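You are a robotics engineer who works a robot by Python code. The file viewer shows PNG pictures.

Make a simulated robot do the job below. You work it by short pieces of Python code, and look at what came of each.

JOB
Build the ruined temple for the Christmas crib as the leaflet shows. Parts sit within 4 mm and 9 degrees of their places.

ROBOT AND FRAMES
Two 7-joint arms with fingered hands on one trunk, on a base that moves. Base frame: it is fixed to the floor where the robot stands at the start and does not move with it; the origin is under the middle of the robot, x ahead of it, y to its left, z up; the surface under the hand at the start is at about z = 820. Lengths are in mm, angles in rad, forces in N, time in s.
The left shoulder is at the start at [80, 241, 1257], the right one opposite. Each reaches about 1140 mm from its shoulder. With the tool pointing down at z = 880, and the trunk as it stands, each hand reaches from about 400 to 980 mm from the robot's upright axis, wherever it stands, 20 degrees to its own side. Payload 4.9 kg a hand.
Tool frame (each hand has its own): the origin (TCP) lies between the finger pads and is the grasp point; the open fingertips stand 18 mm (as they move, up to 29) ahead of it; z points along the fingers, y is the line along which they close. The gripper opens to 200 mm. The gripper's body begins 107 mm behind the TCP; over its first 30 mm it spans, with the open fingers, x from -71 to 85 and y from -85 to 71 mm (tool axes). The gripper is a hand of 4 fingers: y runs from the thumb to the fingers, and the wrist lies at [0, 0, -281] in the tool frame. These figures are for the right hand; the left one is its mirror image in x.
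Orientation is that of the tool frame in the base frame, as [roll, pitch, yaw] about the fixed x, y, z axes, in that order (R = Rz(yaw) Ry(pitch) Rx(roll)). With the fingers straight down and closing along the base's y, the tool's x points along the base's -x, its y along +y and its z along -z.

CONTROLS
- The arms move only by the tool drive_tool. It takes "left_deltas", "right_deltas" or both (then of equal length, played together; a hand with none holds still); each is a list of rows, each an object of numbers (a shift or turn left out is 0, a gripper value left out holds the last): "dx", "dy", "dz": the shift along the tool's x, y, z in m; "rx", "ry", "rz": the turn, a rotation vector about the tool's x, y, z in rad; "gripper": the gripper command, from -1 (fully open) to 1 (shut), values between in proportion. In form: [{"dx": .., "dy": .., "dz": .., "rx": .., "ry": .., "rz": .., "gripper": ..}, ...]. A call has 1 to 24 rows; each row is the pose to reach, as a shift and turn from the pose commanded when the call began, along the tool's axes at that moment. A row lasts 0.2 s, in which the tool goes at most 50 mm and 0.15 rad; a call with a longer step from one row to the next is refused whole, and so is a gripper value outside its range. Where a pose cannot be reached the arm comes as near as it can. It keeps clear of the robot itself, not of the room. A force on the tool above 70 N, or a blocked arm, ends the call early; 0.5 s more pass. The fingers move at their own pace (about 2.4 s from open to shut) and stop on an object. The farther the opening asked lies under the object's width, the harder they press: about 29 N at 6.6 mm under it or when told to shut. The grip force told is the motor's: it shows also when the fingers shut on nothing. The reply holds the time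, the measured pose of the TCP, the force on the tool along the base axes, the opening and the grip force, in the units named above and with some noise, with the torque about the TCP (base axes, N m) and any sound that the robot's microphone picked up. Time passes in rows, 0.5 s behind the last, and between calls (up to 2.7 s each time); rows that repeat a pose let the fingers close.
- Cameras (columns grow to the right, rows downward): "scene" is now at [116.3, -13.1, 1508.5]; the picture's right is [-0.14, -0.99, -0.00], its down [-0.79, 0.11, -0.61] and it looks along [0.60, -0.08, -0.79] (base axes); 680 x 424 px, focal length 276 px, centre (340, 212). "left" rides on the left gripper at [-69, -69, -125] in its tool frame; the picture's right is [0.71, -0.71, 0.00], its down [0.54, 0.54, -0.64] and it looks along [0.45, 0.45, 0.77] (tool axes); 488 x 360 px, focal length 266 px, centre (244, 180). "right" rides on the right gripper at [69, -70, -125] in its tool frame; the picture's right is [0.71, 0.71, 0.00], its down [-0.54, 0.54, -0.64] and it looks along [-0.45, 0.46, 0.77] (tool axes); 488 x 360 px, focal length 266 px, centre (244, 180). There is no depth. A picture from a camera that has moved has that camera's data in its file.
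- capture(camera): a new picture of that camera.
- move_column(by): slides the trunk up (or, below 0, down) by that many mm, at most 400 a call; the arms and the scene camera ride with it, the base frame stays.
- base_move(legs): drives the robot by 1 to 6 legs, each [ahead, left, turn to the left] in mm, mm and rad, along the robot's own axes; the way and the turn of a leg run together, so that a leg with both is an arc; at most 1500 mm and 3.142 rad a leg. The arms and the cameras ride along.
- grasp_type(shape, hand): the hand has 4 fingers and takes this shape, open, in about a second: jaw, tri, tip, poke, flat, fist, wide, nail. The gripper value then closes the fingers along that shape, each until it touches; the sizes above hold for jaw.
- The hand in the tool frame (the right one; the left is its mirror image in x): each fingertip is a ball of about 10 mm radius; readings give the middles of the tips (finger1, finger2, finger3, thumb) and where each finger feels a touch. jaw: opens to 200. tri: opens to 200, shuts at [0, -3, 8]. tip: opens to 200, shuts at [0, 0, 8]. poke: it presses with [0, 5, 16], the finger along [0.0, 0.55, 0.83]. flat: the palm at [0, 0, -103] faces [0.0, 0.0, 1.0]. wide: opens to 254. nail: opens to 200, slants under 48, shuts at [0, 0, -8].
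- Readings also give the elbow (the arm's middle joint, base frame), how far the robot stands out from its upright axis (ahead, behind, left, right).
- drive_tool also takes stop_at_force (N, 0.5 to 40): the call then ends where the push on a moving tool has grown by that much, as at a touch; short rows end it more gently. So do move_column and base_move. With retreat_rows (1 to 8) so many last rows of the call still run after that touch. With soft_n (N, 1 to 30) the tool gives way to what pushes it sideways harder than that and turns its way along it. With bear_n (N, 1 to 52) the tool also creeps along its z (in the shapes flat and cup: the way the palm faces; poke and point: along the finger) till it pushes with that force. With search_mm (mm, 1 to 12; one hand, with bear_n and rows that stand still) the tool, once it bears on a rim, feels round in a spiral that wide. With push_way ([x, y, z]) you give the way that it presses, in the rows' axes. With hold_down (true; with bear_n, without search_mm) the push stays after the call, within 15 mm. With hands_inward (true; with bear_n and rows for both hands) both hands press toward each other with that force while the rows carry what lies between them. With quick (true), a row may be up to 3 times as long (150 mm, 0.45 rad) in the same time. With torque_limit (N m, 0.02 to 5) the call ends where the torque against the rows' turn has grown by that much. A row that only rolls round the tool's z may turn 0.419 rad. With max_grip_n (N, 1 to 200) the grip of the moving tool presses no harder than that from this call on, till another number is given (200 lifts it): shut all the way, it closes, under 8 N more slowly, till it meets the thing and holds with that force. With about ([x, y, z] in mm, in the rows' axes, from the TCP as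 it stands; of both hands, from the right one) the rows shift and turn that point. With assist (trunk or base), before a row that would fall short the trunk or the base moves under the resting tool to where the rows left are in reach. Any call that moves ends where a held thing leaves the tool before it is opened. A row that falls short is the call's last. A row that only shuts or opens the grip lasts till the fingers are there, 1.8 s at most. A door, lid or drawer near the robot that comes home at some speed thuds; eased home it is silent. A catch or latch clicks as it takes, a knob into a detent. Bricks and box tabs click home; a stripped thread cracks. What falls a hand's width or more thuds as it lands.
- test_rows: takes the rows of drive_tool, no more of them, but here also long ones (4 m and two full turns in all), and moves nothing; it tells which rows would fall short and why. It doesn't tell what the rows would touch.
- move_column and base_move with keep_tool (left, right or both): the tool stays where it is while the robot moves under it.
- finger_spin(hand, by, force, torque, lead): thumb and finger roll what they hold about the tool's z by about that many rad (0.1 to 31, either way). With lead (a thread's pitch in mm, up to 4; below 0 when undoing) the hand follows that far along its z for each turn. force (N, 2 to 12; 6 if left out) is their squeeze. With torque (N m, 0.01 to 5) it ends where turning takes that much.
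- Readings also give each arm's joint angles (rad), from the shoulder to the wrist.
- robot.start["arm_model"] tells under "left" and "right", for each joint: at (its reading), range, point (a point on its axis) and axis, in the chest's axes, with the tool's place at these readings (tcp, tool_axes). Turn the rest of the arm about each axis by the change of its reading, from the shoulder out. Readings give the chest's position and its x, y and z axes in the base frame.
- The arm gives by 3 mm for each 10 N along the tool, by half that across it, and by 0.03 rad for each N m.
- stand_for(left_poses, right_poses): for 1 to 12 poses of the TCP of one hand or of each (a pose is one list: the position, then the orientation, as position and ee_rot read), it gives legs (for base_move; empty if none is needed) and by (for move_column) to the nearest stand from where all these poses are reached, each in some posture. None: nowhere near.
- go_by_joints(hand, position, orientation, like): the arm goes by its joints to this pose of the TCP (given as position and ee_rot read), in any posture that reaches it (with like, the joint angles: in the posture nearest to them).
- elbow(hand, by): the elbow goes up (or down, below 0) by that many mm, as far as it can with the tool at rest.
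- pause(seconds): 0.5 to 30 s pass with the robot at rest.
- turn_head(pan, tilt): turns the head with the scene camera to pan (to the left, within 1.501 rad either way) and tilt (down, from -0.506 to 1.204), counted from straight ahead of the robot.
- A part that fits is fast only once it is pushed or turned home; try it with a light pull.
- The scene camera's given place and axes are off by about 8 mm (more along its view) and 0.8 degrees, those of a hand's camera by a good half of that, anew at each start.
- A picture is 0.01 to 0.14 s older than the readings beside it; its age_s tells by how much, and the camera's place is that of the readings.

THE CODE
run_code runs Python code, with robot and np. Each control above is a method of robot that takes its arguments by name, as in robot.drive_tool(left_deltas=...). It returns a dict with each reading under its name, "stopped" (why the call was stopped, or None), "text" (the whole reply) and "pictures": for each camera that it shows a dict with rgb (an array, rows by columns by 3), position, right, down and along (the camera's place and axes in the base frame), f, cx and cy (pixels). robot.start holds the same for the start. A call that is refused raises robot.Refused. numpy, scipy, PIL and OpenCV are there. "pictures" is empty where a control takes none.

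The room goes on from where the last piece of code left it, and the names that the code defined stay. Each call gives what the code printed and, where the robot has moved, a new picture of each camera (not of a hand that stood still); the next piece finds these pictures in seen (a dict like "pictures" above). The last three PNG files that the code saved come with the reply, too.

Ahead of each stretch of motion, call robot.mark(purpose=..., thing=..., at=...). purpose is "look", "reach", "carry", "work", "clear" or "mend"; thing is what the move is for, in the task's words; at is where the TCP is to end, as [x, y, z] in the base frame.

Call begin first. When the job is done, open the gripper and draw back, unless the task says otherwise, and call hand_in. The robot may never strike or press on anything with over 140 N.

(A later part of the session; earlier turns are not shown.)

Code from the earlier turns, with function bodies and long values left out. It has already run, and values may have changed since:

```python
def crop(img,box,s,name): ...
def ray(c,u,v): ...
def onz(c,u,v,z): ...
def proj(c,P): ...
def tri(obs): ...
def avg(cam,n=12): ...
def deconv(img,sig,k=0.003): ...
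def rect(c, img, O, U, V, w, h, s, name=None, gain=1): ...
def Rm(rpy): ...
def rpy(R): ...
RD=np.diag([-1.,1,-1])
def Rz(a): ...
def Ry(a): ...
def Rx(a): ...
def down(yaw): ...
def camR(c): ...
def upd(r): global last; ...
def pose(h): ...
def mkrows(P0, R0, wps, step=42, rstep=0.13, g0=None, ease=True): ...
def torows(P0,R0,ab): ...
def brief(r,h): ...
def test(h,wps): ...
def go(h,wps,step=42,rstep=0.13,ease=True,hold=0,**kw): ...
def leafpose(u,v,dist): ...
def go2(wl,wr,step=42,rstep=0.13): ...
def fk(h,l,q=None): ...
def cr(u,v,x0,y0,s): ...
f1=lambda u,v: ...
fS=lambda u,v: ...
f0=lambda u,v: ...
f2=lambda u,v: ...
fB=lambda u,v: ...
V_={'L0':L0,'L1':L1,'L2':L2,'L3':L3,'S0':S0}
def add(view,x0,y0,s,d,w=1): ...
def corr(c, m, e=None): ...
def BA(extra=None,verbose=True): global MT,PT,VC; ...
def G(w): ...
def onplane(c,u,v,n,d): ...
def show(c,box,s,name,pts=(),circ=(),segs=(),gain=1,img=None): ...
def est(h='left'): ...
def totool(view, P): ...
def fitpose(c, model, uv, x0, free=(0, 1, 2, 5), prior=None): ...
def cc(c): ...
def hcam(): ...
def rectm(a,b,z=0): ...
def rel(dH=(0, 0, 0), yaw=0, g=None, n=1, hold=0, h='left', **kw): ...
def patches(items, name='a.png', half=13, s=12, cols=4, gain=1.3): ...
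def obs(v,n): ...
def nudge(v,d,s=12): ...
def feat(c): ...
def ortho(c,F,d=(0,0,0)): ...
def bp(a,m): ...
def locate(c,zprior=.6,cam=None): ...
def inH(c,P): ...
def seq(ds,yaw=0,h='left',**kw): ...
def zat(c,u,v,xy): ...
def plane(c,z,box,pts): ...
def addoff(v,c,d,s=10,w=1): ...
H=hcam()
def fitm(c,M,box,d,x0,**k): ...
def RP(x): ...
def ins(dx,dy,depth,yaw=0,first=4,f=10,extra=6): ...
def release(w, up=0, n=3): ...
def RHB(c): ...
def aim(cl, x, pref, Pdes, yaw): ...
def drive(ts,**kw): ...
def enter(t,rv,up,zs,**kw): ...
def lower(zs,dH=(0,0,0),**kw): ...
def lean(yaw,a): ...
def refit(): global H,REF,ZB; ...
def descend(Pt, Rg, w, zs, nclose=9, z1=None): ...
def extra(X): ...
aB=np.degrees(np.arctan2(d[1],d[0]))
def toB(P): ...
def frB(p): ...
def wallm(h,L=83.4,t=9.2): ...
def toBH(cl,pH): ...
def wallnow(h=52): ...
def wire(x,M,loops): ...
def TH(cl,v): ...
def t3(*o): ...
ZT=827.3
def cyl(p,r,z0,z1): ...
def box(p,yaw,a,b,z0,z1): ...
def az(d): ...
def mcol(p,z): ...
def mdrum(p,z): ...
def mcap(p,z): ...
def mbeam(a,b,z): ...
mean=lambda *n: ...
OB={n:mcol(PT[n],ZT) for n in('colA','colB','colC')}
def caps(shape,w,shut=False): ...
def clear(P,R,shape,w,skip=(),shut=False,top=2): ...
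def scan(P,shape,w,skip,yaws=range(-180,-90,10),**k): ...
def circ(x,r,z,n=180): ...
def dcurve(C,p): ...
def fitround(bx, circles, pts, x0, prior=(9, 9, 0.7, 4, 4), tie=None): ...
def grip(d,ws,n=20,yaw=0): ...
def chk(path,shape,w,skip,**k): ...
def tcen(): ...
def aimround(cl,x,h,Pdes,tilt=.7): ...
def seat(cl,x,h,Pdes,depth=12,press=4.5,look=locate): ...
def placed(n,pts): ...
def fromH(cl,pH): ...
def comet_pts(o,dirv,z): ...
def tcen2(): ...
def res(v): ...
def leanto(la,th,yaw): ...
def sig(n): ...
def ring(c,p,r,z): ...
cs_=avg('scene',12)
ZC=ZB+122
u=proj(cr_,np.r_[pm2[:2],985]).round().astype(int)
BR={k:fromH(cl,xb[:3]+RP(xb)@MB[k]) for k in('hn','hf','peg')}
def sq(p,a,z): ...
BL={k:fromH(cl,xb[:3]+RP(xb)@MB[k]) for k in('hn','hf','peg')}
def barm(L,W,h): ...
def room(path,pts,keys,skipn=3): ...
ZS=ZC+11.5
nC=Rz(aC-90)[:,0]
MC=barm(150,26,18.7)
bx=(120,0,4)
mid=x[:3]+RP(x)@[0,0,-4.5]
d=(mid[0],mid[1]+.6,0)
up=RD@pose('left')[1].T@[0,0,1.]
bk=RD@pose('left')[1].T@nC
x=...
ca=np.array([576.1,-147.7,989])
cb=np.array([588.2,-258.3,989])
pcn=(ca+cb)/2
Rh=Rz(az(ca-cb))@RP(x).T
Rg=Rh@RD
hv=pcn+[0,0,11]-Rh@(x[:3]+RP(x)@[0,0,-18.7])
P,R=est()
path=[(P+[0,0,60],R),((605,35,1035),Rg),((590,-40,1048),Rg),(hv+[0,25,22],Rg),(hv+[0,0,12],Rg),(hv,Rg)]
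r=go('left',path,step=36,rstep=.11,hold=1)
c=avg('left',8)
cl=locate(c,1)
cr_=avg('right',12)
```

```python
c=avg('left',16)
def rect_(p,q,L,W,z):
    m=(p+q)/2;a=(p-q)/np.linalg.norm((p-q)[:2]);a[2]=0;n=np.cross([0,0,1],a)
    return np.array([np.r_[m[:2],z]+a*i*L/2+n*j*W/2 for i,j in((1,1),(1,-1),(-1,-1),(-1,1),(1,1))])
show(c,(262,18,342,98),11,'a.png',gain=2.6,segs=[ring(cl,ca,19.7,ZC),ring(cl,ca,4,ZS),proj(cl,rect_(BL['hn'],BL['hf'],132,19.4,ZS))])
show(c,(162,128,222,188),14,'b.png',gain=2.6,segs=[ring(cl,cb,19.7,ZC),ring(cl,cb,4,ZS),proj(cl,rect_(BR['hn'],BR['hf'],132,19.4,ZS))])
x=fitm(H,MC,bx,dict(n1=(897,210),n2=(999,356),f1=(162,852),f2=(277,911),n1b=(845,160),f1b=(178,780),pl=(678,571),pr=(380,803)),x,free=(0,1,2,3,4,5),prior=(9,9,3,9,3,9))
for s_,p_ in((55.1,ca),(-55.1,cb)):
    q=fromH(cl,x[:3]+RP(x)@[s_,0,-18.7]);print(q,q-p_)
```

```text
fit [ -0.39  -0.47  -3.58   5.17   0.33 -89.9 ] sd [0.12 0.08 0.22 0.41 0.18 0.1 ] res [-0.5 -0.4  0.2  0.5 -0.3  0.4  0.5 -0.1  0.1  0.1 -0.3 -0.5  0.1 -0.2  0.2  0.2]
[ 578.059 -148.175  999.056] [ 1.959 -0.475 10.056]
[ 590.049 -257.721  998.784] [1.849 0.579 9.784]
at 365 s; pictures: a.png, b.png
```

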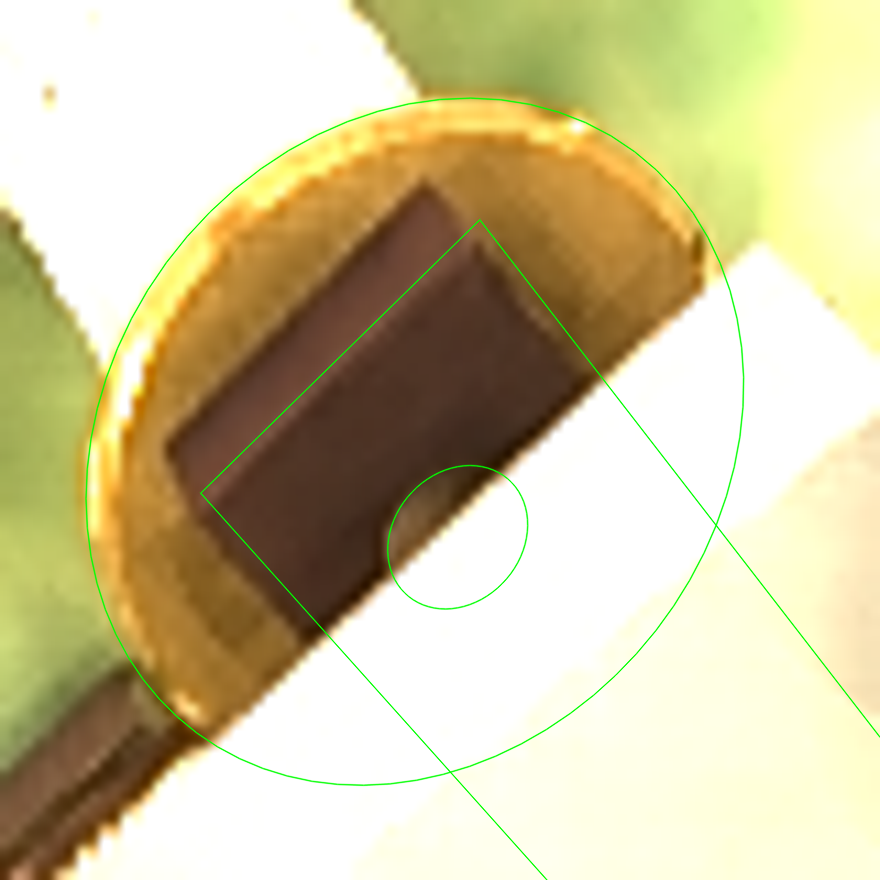

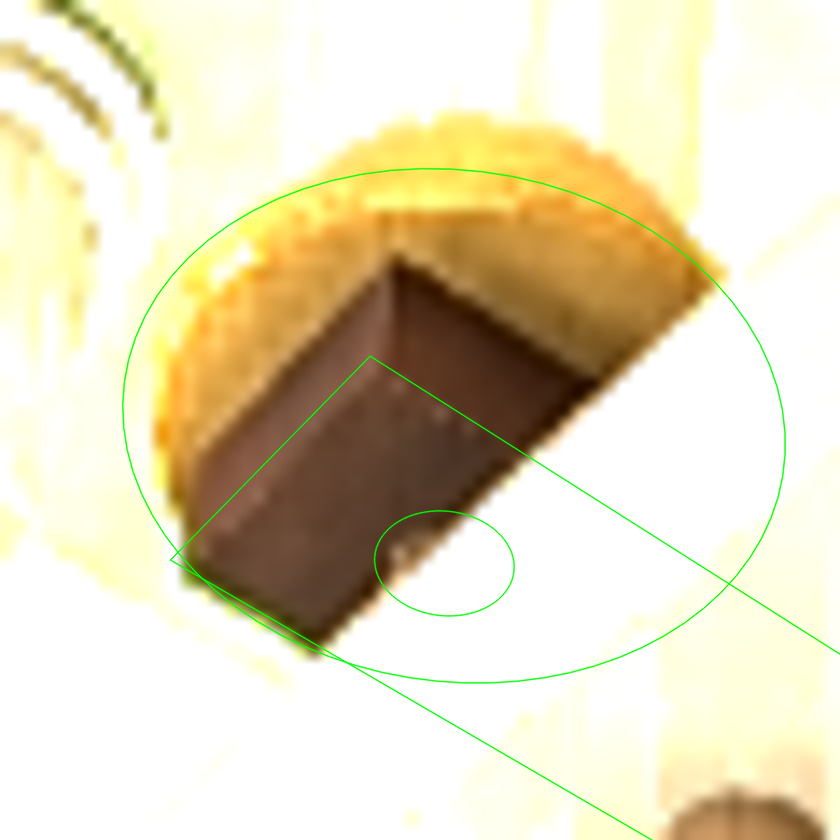

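```python
ca2=ca+[.3,-.3,0];cb2=cb+[.5,0,0];Pd=(ca2+cb2)/2
def fitin(x,pref,Pd,yaw,depth,press=2.5,cl=None,first=3.5,thr=1.5):
    # to a few mm over the pegs, a fresh look, then in; goes on only if it enters freely
    t,rv,up=aim(cl,x,pref,Pd,yaw);z0=-t@up
    if z0>first+2:
        r=drive([(t*[1,1,1]+up*(z0+first)/2,rv*.7),(t+up*first,rv),(t+up*first,rv)])
        cl=locate(avg('left',4),1);t,rv,up=aim(cl,x,pref,Pd,yaw);rv=rv*0
    r=drive([(t+up*z,rv) for z in(2,.5,-1.5,-4,-4,-4)])
    if r['left_mean force'][2]>thr: print('BLOCKED');return False
    cl=locate(avg('left',3),1);t,_,up=aim(cl,x,pref,Pd,yaw);dz=t@up-depth-press
    r=lower([dz*.35,dz*.7,dz*.9,dz,dz,dz]);print(est()[0]);return True
robot.mark(purpose='work',thing='architrave onto the capital pegs',at=(hv-[0,0,23]).tolist())
ok=fitin(x,(0,0,-18.7),Pd,az(ca2-cb2),12,cl=cl)
c=avg('left',6);cl=locate(c,1);V_['L32']=c;show(c,(120,0,420,270),4,'a.png',gain=1.1)
for s_,p_ in((55.1,ca2),(-55.1,cb2)):
    q=fromH(cl,x[:3]+RP(x)@[s_,0,-18.7]);print(q,q-p_)
cr_=avg('right',12);show(cr_,(u[0]-40,u[1]-35,u[0]+80,u[1]+45),9,'b.png',img=deconv(cr_['img'],.9),gain=1.4)
```

```text
shift [ 2.4   0.07 -9.74] turn [ 0.13 -0.02  0.13]
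t 366.0 stop None left [581.6, -206.1, 1013.9] [  -0.26    5.1  -173.53] F [-0.1, -0.2, -0.7] T [0.01, -0.02, 0.02] w 143.0 g 11.9 {'left_touch': [None, [-0.5, 73.5, 8.2], None, [0.7, -76.6, 9.0]]}
locate [ 0.84 -1.23 -0.73] n 19929 ncc 0.9
shift [ 0.32 -1.44 -3.02] turn [-0.1   0.06 -0.19]
t 367.3 stop None left [580.5, -204.3, 1008.9] [  -0.26    5.21 -173.53] F [0.5, 0.6, -0.6] T [-0.03, 0.0, 0.01] w 143.0 g 12.2 {'left_mean force': [0.02, -0.12, -0.47], 'left_touch': [None, [0.1, 73.6, 7.6], None, [0.0, -76.6, 8.2]], 'right_mean force': [0.35, -0.18, 0.04]}
locate [ 0.85 -2.74 -0.28] n 19979 ncc 0.9
shift [-0.82  0.05  2.45] turn [-0.01  0.13 -0.3 ]
t 369.5 stop None left [581.8, -203.5, 998.3] [  -0.38    5.04 -173.58] F [0.0, 0.4, 8.7] T [0.11, 0.0, -0.02] w 142.3 g 11.9 {'left_mean force': [0.21, -0.07, 8.67], 'left_touch': [None, [-0.1, 74.1, 8.3], None, [0.9, -76.1, 8.0]], 'right_mean force': [-0.42, -0.16, 0.03]}
[ 581.439 -202.766  998.849]
locate [ 0.22 -1.93 -0.7 ] n 20045 ncc 0.9
[ 576.163 -148.523  976.813] [ -0.237  -0.523 -12.187]
[ 588.811 -257.995  976.768] [  0.111   0.305 -12.232]
at 370 s; pictures: scene, left, a.png, b.png
```

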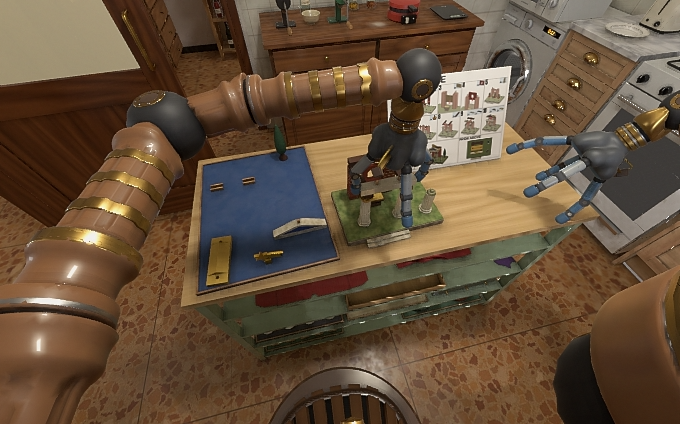

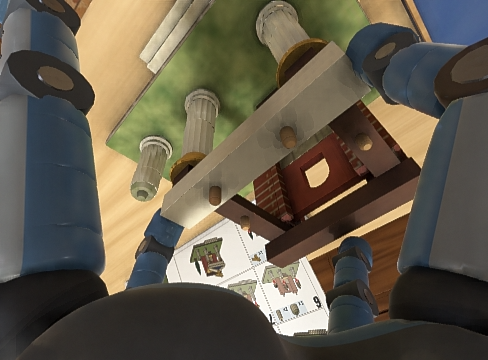

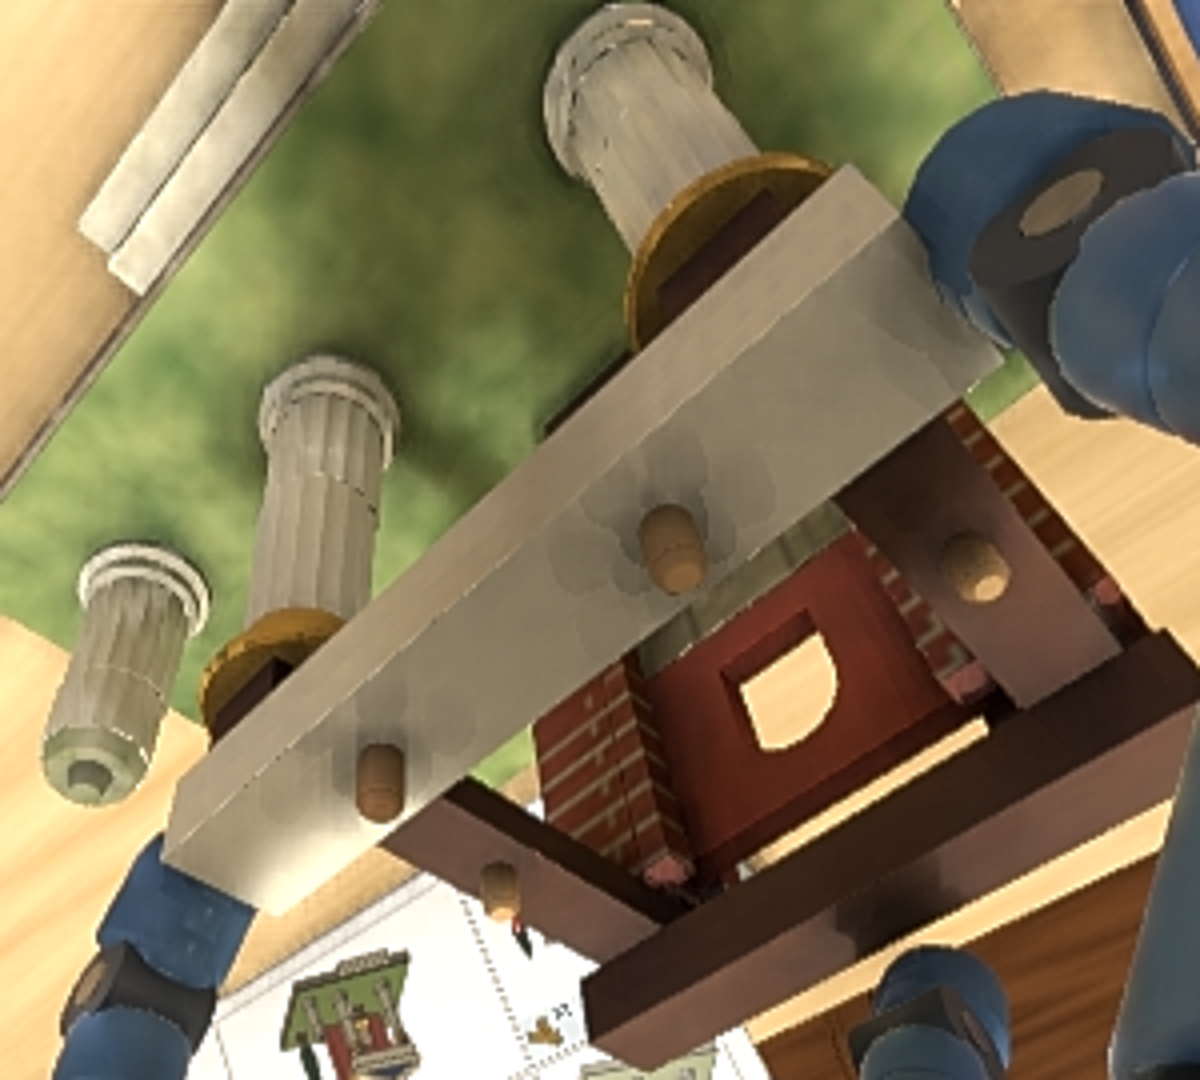

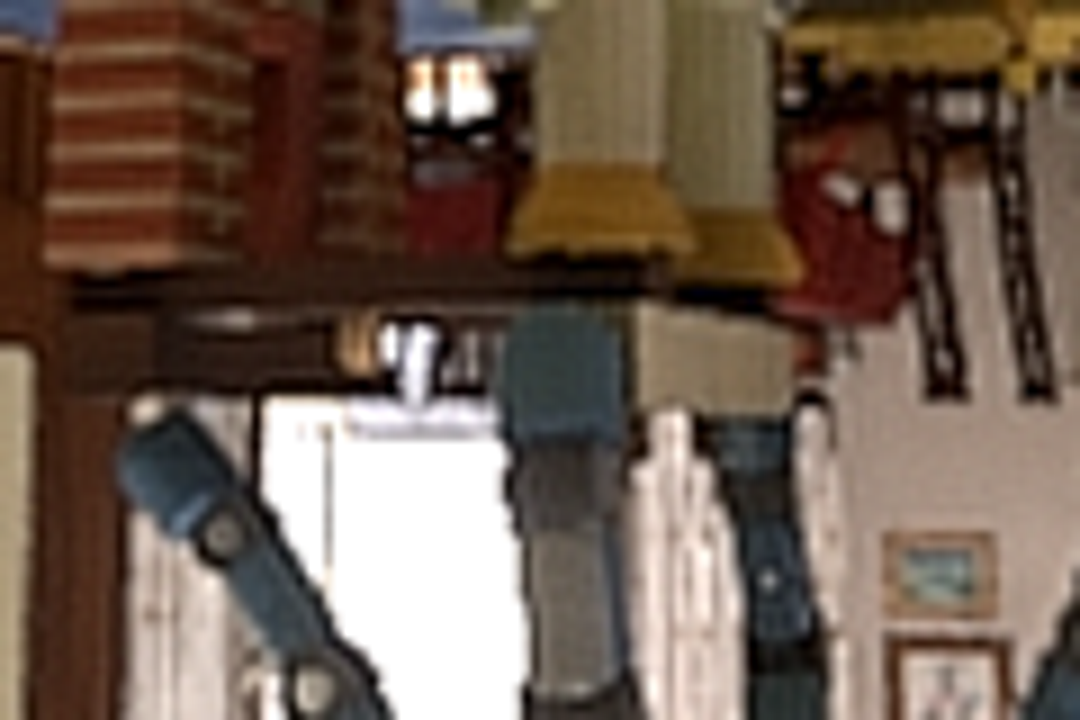

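```python
xa=fitm(H,MC,bx,dict(n1=(902,215),n2=(1003,360),f1=(163,858),f2=(278,916),n1b=(849,165),f1b=(179,786),pl=(681,577),pr=(381,808)),x,free=(0,1,2,3,4,5),prior=(9,9,3,9,3,9))
AP={k:fromH(cl,xa[:3]+RP(xa)@MC[k]) for k in('pl','pr')};print(AP)
for zz in(988.3,989.3): print(plane(cl,zz,bx,[(987,584),(501,908)]))
print(BL['peg'],BR['peg'])
mF=(PT['roof1']+PT['roof2'])/2
it=[]
for k,v in V_.items():
    if not k.startswith('L'): continue
    cv=VC.get(k) or cc(v);d=mF-cv['position']
    if d@cv['along']<20: continue
    u_=proj(cv,mF)
    if 10<u_[0]<478 and 10<u_[1]<350: it.append((np.linalg.norm(d),'%s %.0f'%(k,np.linalg.norm(d)),v['img'],u_[0],u_[1]))
it.sort(key=lambda e:e[0]);print([e[1] for e in it])
patches([e[1:] for e in it[:6]],'a.png',half=75,s=3,cols=3,gain=1.3)
cs_=avg('scene',16);show(cs_,(195,205,335,295),9,'b.png',gain=1.3)
```

```text
fit [ -0.85  -0.49  -2.63   5.11   0.43 -89.91] sd [0.12 0.08 0.22 0.41 0.18 0.1 ] res [-0.6 -0.4  0.3  0.7 -0.4  0.3  0.5  0.  -0.   0.  -0.4 -0.7  0.2 -0.3  0.4  0.4]
{'pl': array([ 579.37 , -173.398, 1008.031]), 'pr': array([ 586.238, -233.004, 1008.117])}
[[ 628.028 -141.44   988.3  ]
 [ 640.567 -250.444  988.3  ]]
[[ 627.033 -141.488  989.3  ]
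 [ 639.478 -249.674  989.3  ]]
[ 628.879 -140.764  988.217] [ 641.664 -251.609  988.828]
Traceback (most recent call last):
  File "code194", line 12, in <module>
    if 10<u_[0]<478 and 10<u_[1]<350: it.append((np.linalg.norm(d),'%s %.0f'%(k,np.linalg.norm(d)),v['img'],u_[0],u_[1]))
                                                                                                   ~^^^^^^^
KeyError: 'img'
at 370 s; pictures: none, as the robot has not moved
```

```python
it=[]
for k,v in V_.items():
    if not k.startswith('L'): continue
    cv=VC.get(k) or cc(v);d=mF-cv['position']
    if d@cv['along']<20: continue
    u_=proj(cv,mF)
    if -10<u_[0]<498 and -10<u_[1]<370: it.append((np.linalg.norm(d),'%s %.0f'%(k,np.linalg.norm(d)),v.get('img',v['rgb']),u_[0],u_[1]))
it.sort(key=lambda e:e[0]);print([e[1] for e in it])
patches([e[1:] for e in it[:6]],'a.png',half=75,s=3,cols=3,gain=1.3)
cs_=avg('scene',16);show(cs_,(195,205,335,295),9,'b.png',gain=1.3)
```

```text
['L12 198', 'L13 223', 'L1 436', 'L0 436']
at 370 s; pictures: a.png, b.png
```

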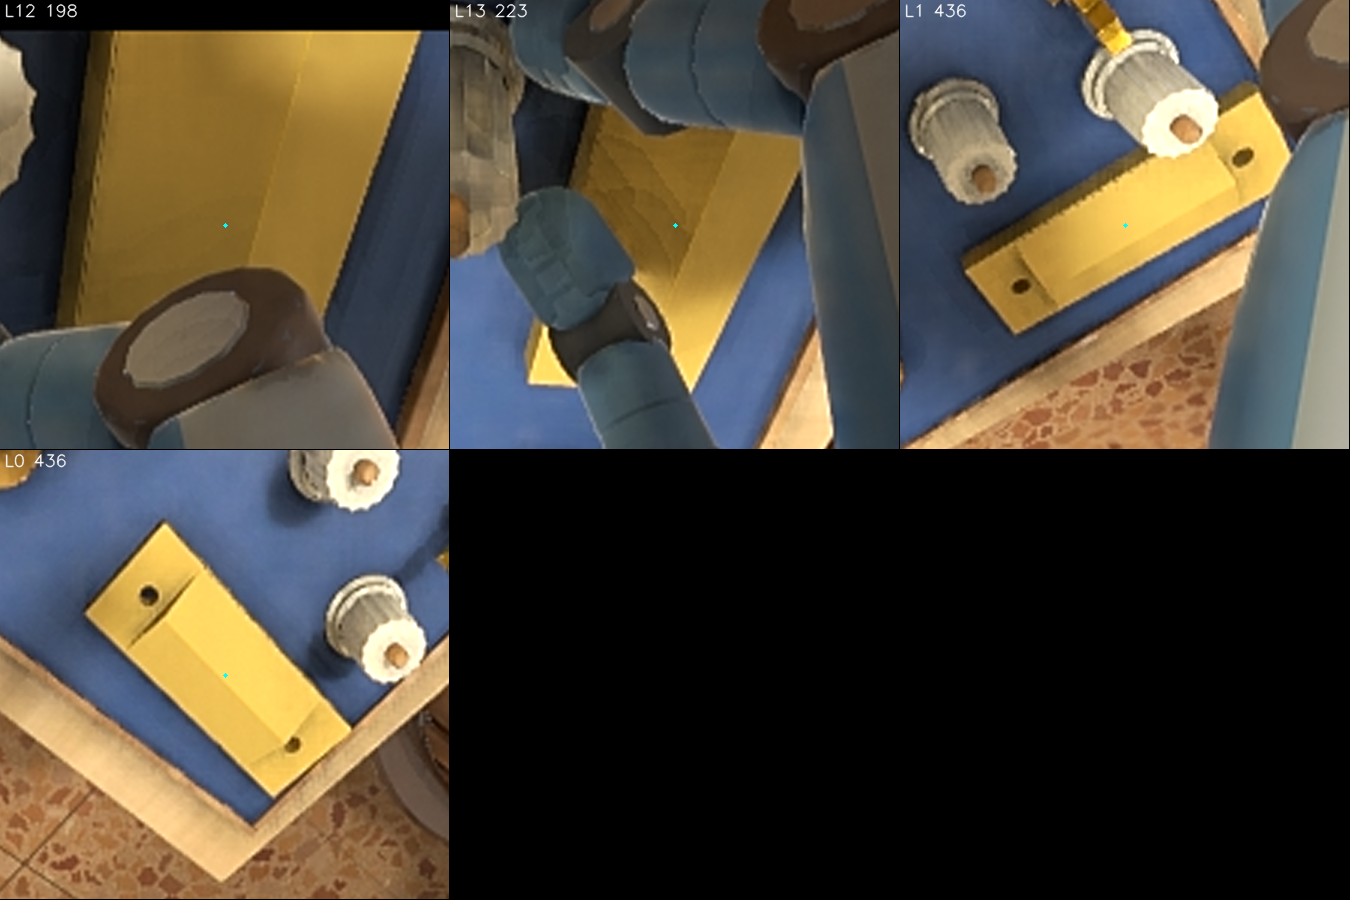

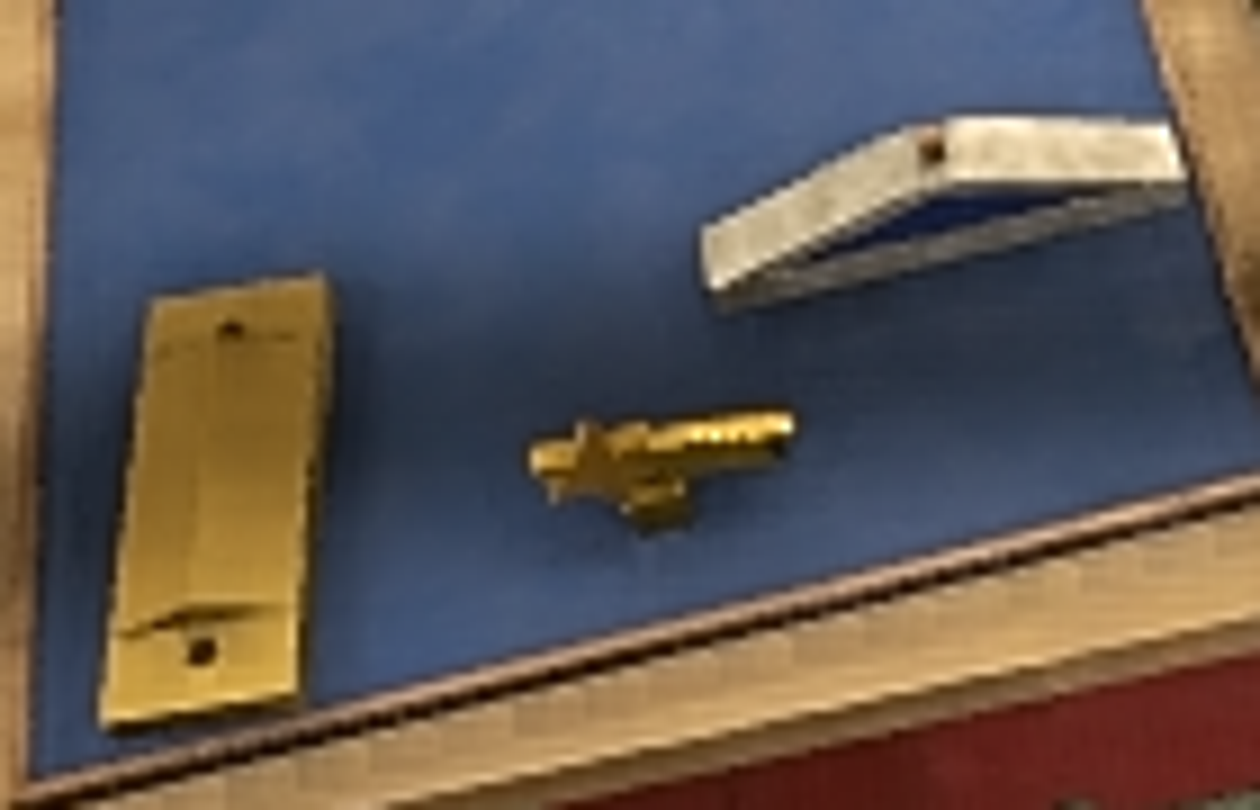

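```python
sc=corr(cs_,MT['S']);rf=plane(sc,ZT+4,(195,205,9),[(60,772),(300,712),(700,608),(1200,480)]);print(rf)
rl_=plane(sc,ZT+4,(195,205,9),[(33,700),(57,100)]);print(rl_)
OB['rimF']=box(rf[1]+[-2.5,0,0],az(rf[3]-rf[0]),400,5,ZT,ZT+4)
placed('arch',np.vstack([box((AP['pl']+AP['pr'])/2,aB,150,26,ZS,ZS+19.5)]+[cyl(AP[k],4,ZS+19,ZS+31.5) for k in AP]))
aF=az(PT['roof1']-PT['roof2']);Rg=down(aF-90);eF=Rz(aF)[:,0]
for s_,z_,w_,sh in((6,25,165,False),(32,25,165,False),(21,19,152,False),(21,19,143,True)):
    print(clear(np.r_[(mF+eF*s_)[:2],ZT+z_],Rg,'tip',w_,('roof',),shut=sh,top=3))
Pg=np.r_[(mF+eF*6)[:2],ZT+25]
test('left',[((560,0,1040),down(-140)),(Pg+[0,0,70],Rg),(Pg,Rg)])
pm=(BL['peg']+BR['peg'])/2;print(clear(np.r_[pm[:2],ZS+19],down(aB-270),'tip',160,(),shut=True,top=4))
```

```text
[[437.315 303.407 831.3  ]
 [445.255 237.207 831.3  ]
 [460.302 122.529 831.3  ]
 [479.553 -29.291 831.3  ]]
[[460.886 314.537 831.3  ]
 [684.619 341.305 831.3  ]]
[(2.3, 'rimF'), (10.3, 'comet'), (27.9, 'ped')]
[(6.6, 'rimF'), (10.0, 'ped'), (33.6, 'comet')]
[(-0.7, 'rimF'), (12.3, 'ped'), (21.2, 'comet')]
[(3.2, 'rimF'), (21.7, 'comet'), (22.0, 'ped')]
every row is in reach
left fingertips at the last pose, as now bent (base frame): [[528.0, 140.0, 845.0], [605.0, 266.0, 841.0], [521.0, 388.0, 845.0], [441.0, 261.0, 840.0]]
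[(16.1, 'beamB*'), (17.2, 'beamA*'), (29.5, 'arch*'), (33.0, 'rear*')]
at 370 s; pictures: scene
```

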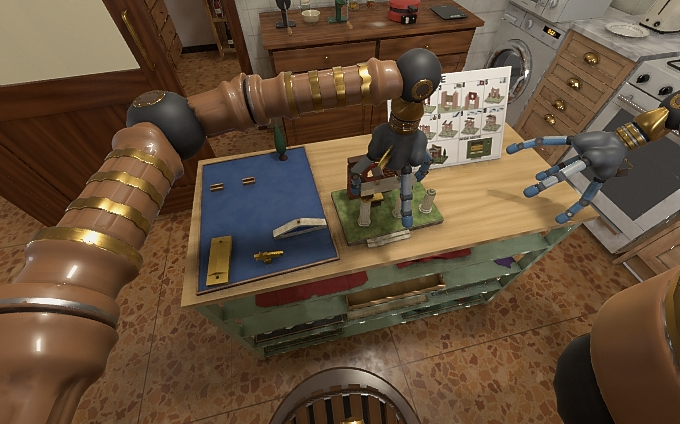

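```python
robot.mark(purpose='clear',thing='architrave',at=[581,-203,1040])
r=seq([(0,0,2,G(165)),(0,0,3.5,G(165)),(0,0,4.5,G(165))])
robot.mark(purpose='reach',thing='roof',at=Pg.tolist())
P,R=est()
path=[(P+[0,0,28],R),(P+[-5,30,50],R),((545,20,1035),down(-140)),((528,225,955),Rg),(Pg+[0,0,70],Rg),(Pg+[0,0,36],Rg)]
assert chk(path,'tip',165,('arch*','roof'))>8
r=go('left',path,step=44,hold=1)
c=avg('left',8);cl=cc(c);V_['L33']=c;print(est()[0],r['left_fingertips'])
show(c,(120,0,420,270),4,'a.png',gain=1.2,pts=[proj(cl,PT[k]) for k in('roof1','roof2')])
```

```text
t 370.6 stop None left [580.8, -205.9, 999.3] [  -0.32    5.21 -173.53] F [0.2, -0.1, -0.2] T [-0.02, 0.0, -0.03] w 160.5 g 0.0 {}
least room (21.7, 'beamA*', [581.0, -206.0, 1005.0])
t 374.4 stop None left [525.5, 264.8, 887.0] [ -0.03  -0.17 -88.38] F [-0.3, -0.3, -0.2] T [0.03, 0.0, -0.01] w 164.7 g 0.1 {}
[524.532 265.72  887.276] [[-146.0, -0.1, -12.6], [-0.3, 92.4, 7.6], [145.6, -0.7, -13.1], [0.4, -90.9, 8.1]]
at 374 s; pictures: scene, left, a.png
```

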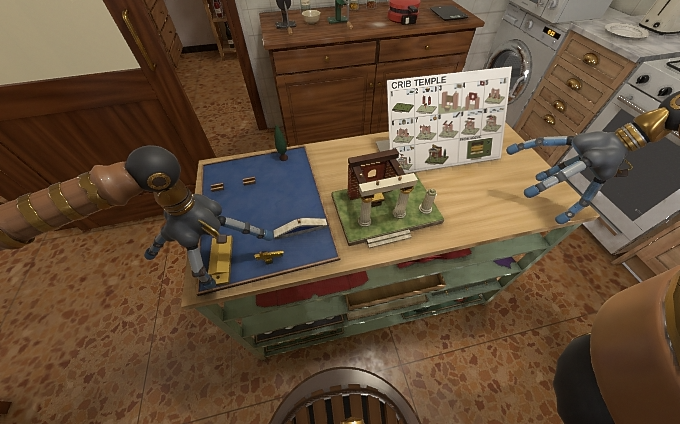

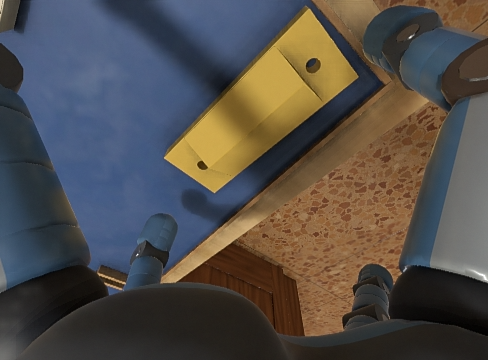

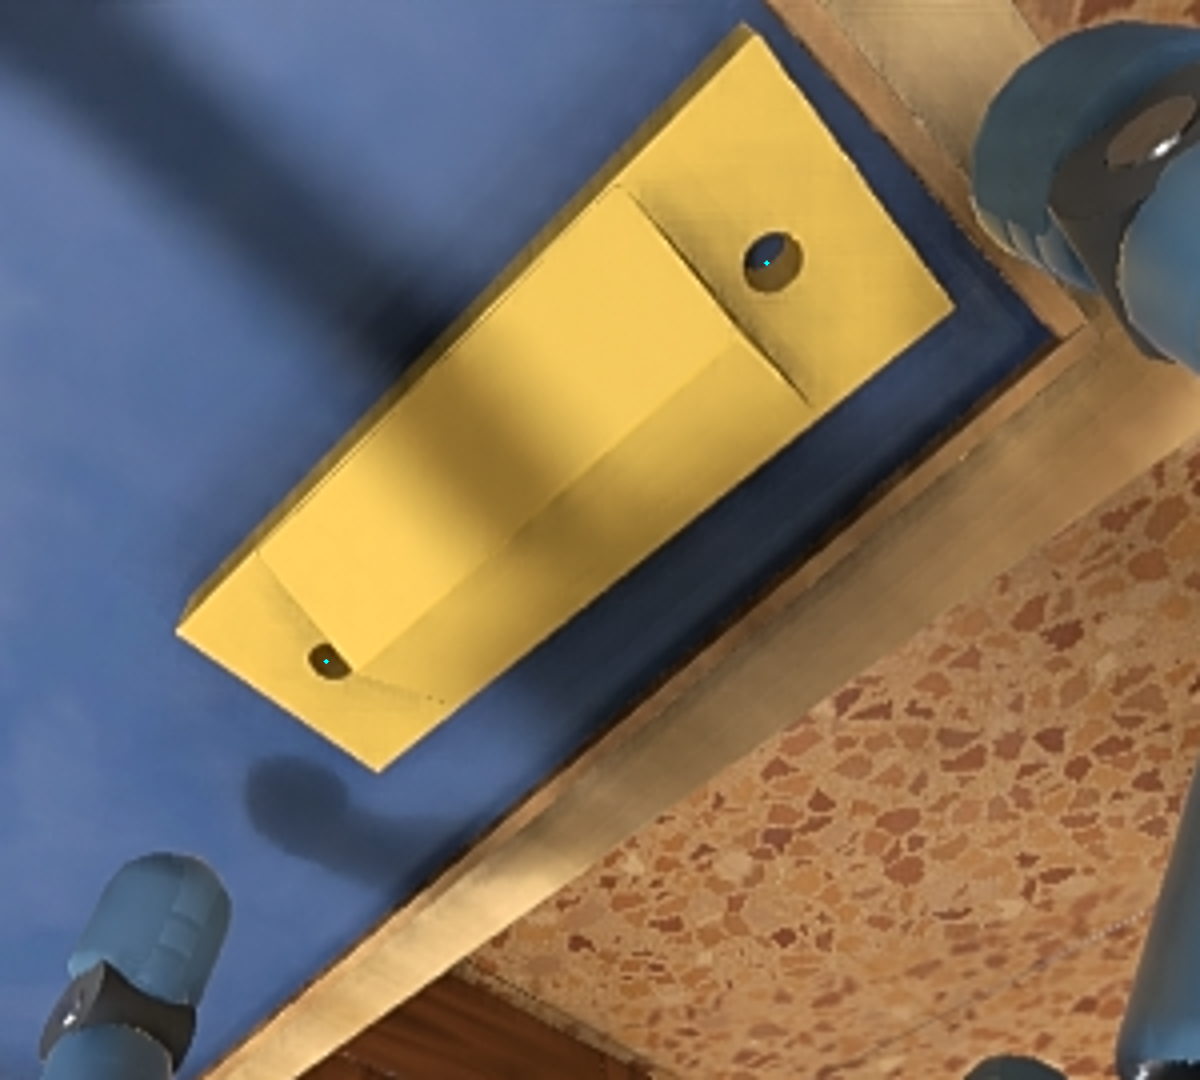

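```python
for zt in(837.5,839,840.5):
    Q=plane(cl,zt,bx,[(758,37),(954,308),(175,632),(378,773),(773,262),(329,661)]);m=Q[:4].mean(0);ax_=(Q[0]+Q[1]-Q[2]-Q[3]);ax_/=np.linalg.norm(ax_)
    print(zt,'L',np.linalg.norm(Q[0]+Q[1]-Q[2]-Q[3])/2,'W',np.linalg.norm(Q[0]-Q[1]).round(1),np.linalg.norm(Q[2]-Q[3]).round(1),m,az(ax_),zat(cl,*cr(745,22,*bx),Q[0]),zat(cl,*cr(190,598,*bx),Q[2]),((Q[4:]-m)@ax_).round(1),((Q[4:]-m)@np.cross(ax_,[0,0,1])).round(1))
print(plane(cl,ZT+4,bx,[(770,8),(900,165),(1057,338),(820,0),(1083,325)]))
print([plane(cl,z,bx,[(738,337),(355,668)]) for z in(848,851)])
show(c,(285,0,375,100),11,'a.png',gain=1.3)
```

```text
837.5 L 145.68336839943936 W 53.8 54.8 [518.871 266.558 837.5  ] -178.37672315980535 (np.float64(825.1), np.float64(0.6)) (np.float64(824.6), np.float64(0.2)) [ 56.1 -56.3] [-0.2 -0.5]
839 L 144.46359658713945 W 53.4 54.3 [518.373 265.978 839.   ] -178.37672315980532 (np.float64(826.7), np.float64(0.6)) (np.float64(826.2), np.float64(0.2)) [ 55.7 -55.8] [-0.2 -0.5]
840.5 L 143.2438247748396 W 52.9 53.8 [517.874 265.398 840.5  ] -178.37672315980532 (np.float64(828.3), np.float64(0.6)) (np.float64(827.8), np.float64(0.2)) [ 55.2 -55.3] [-0.2 -0.5]
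[[443.115 237.211 831.3  ]
 [440.06  268.622 831.3  ]
 [434.306 311.631 831.3  ]
 [437.316 241.388 831.3  ]
 [430.057 312.576 831.3  ]]
[array([[473.045, 266.498, 848.   ],
       [565.899, 268.214, 848.   ]]), array([[472.801, 265.268, 851.   ],
       [564.004, 266.953, 851.   ]])]
at 374 s; pictures: a.png
```

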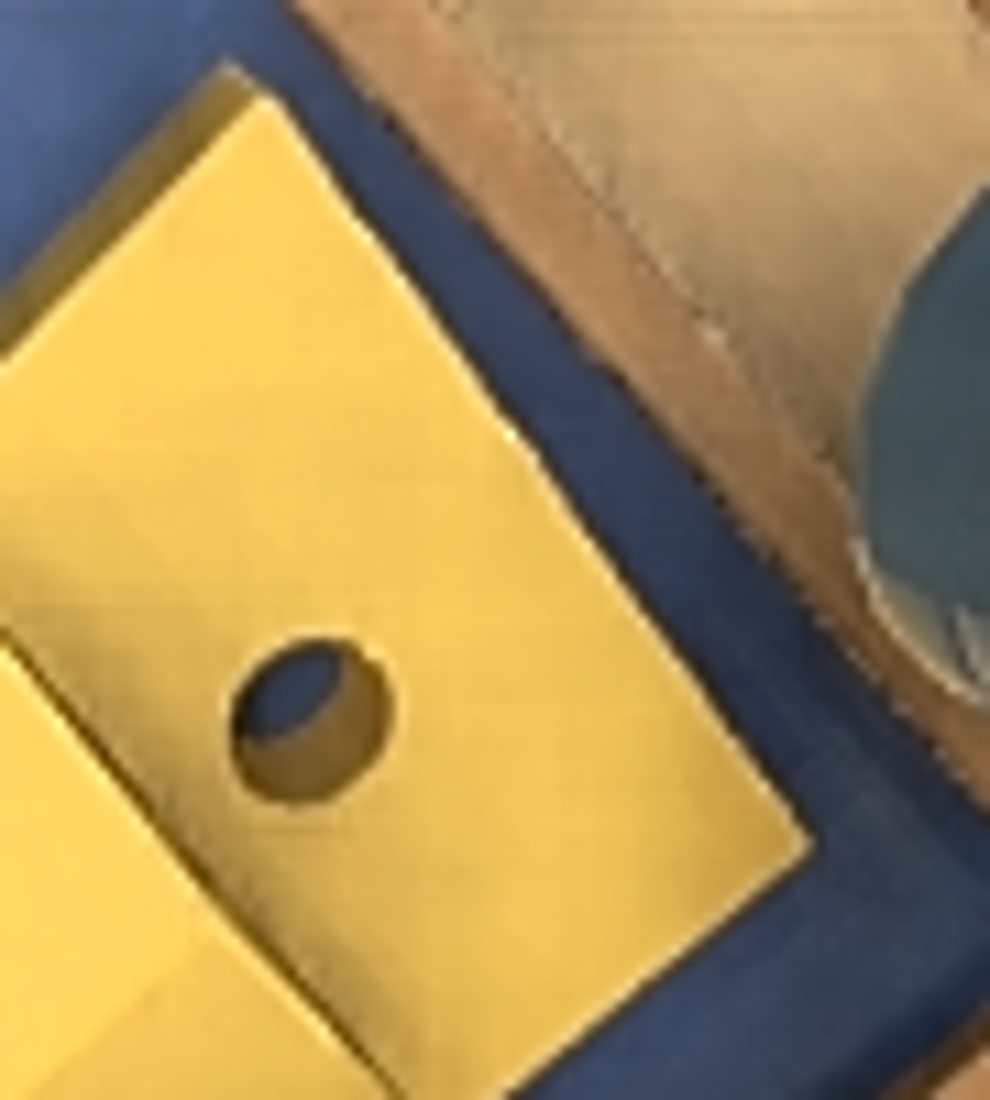

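```python
MF=barm(143.2,53.4,12.7);MF.update(hn=(55.2,0,0),hf=(-55.2,0,0),f1b=(-71.6,26.7,-12.7),f2b=(-71.6,-26.7,-12.7))
x=fitm(H,MF,bx,dict(n1=(758,37),n2=(954,308),f1=(175,632),f2=(378,773),hn=(773,262),hf=(329,661),n1b=(745,22),f1b=(190,598)),[0,-6,-46.5,0,0,-90],free=(0,1,2,5),prior=(9,9,1,1,1,9))
d=np.array([x[0],x[1]+4.5,x[2]-13+24.3]);print(d)
r=seq([(d[0]*.7,d[1]*.7,-8),(d[0],d[1],-19),(d[0],d[1],-29),(d[0],d[1],d[2]+1.5),tuple(d),tuple(d)],yaw=x[5]+90);print(est()[0])
fz=r['left_contact_force'][2];k=fz/3.3+.3 if fz>1.5 else 0
assert fz<12
robot.mark(purpose='work',thing='push the roof clear of the tray rim',at=[555.,266.,ZT+21])
r=seq([(0,s_,k+z_) for s_,z_ in((3,0),(8,0),(14,0),(20,-1),(26,-2),(31,-2.5),(32,-2.5))]);print(est()[0])
c=avg('left',6);show(c,(120,0,420,270),4,'a.png',gain=1.2)
```

```text
fit [  0.86  -5.59 -46.72   0.     0.   -90.01] sd [0.11 0.09 0.24 0.07] res [ 0.1 -0.5  0.3  0.3  0.   0.1 -0.2 -0.4  0.4  0.2  0.4  0.1 -0.7  0.3 -0.2 -0.1]
[  0.856  -1.085 -35.42 ]
t 375.8 stop None left [525.4, 267.1, 853.8] [ -0.03  -0.29 -88.38] F [-0.1, 1.3, 0.8] T [0.01, -0.02, 0.01] w 164.7 g 0.0 {}
[524.635 267.495 854.108]
t 377.4 stop None left [554.9, 265.5, 851.3] [ -0.26  -0.4  -88.38] F [0.2, 0.4, 0.1] T [-0.01, 0.03, -0.02] w 164.9 g 0.1 {'left_touch': [None, None, None, [-0.7, -84.2, 11.4]]}
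[555.188 266.662 850.852]
at 377 s; pictures: scene, left, a.png
```

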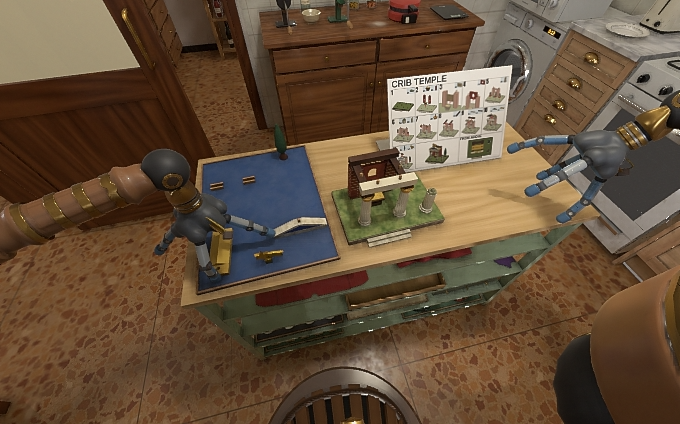

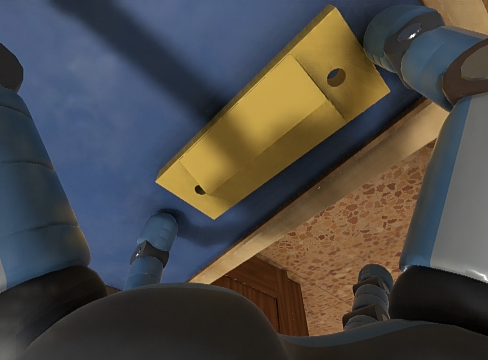

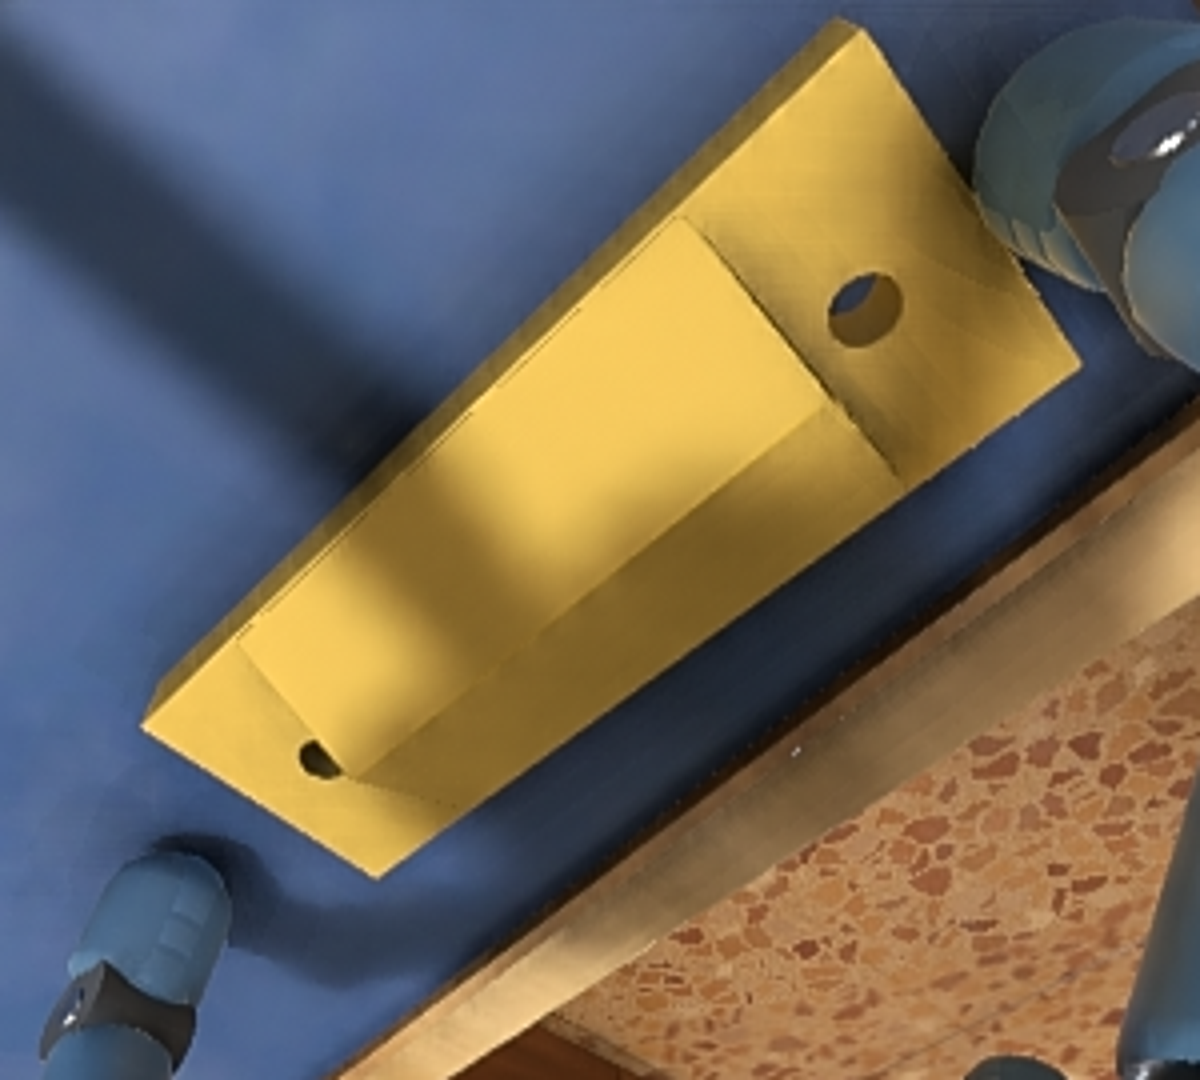

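```python
x=fitm(H,MF,bx,dict(n1=(862,28),n2=(1083,366),f1=(141,726),f2=(378,881),hn=(866,309),n1b=(838,17),f1b=(160,683)),[0,-12,-10.5,0,0,-90],free=(0,1,2,3,4,5),prior=(9,9,2,1,1,9))
d=np.array([x[0],x[1]+.5,x[2]+6.3]);print(d)
robot.mark(purpose='reach',thing='roof',at=[543.,265.,ZT+19])
r=seq([(d[0]*.4,d[1]*.4,0,G(165)),(d[0]*.8,d[1]*.8,d[2]*.3,G(161)),(d[0],d[1],d[2]*.7,G(156)),(*d,G(153)),(*d,G(153))],yaw=x[5]+90);print(est()[0])
fz=r['left_contact_force'][2];assert fz<12
k=(fz-1)/3.3 if fz>1.5 else -.8
r=seq([(0,0,k,G(147)),(0,0,k,G(144)),(0,0,k,1),(0,0,k,1)],max_grip_n=10);print(r['left_fingertips'],est()[0])
c=avg('left',6);show(c,(120,0,420,270),4,'a.png',gain=1.2)
```

```text
fit [  1.54 -11.83 -10.85  -0.92   0.43 -90.39] sd [0.12 0.09 0.26 0.35 0.25 0.11] res [ 0.2  0.2  0.2 -0.   0.1  0.2 -0.4 -0.2  0.4 -0.1 -0.6 -0.1  0.1 -0.1]
[  1.545 -11.333  -4.55 ]
t 378.8 stop None left [546.5, 263.6, 845.5] [  0.32  -0.11 -88.79] F [-0.9, 0.2, 1.7] T [0.0, -0.19, -0.02] w 148.2 g 0.0 {'left_touch': [None, [0.7, 89.4, 19.0], None, None]}
[545.712 264.106 846.175]
t 380.3 stop None left [545.0, 264.6, 846.2] [  0.21  -0.11 -88.84] F [0.0, -0.1, 3.9] T [0.0, -0.16, -0.01] w 139.2 g 10.0 {'left_mean force': [0.26, 0.03, 4.16], 'left_touch': [None, [0.1, 76.6, 10.9], None, [-0.3, -69.1, 9.7]], 'right_mean force': [0.07, -0.06, 0.17]}
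[[-118.9, -0.1, 3.9], [-0.6, 82.8, 8.2], [119.3, -0.3, 3.9], [0.6, -77.3, 8.4]] [545.223 264.77  846.755]
at 380 s; pictures: scene, left, a.png
```

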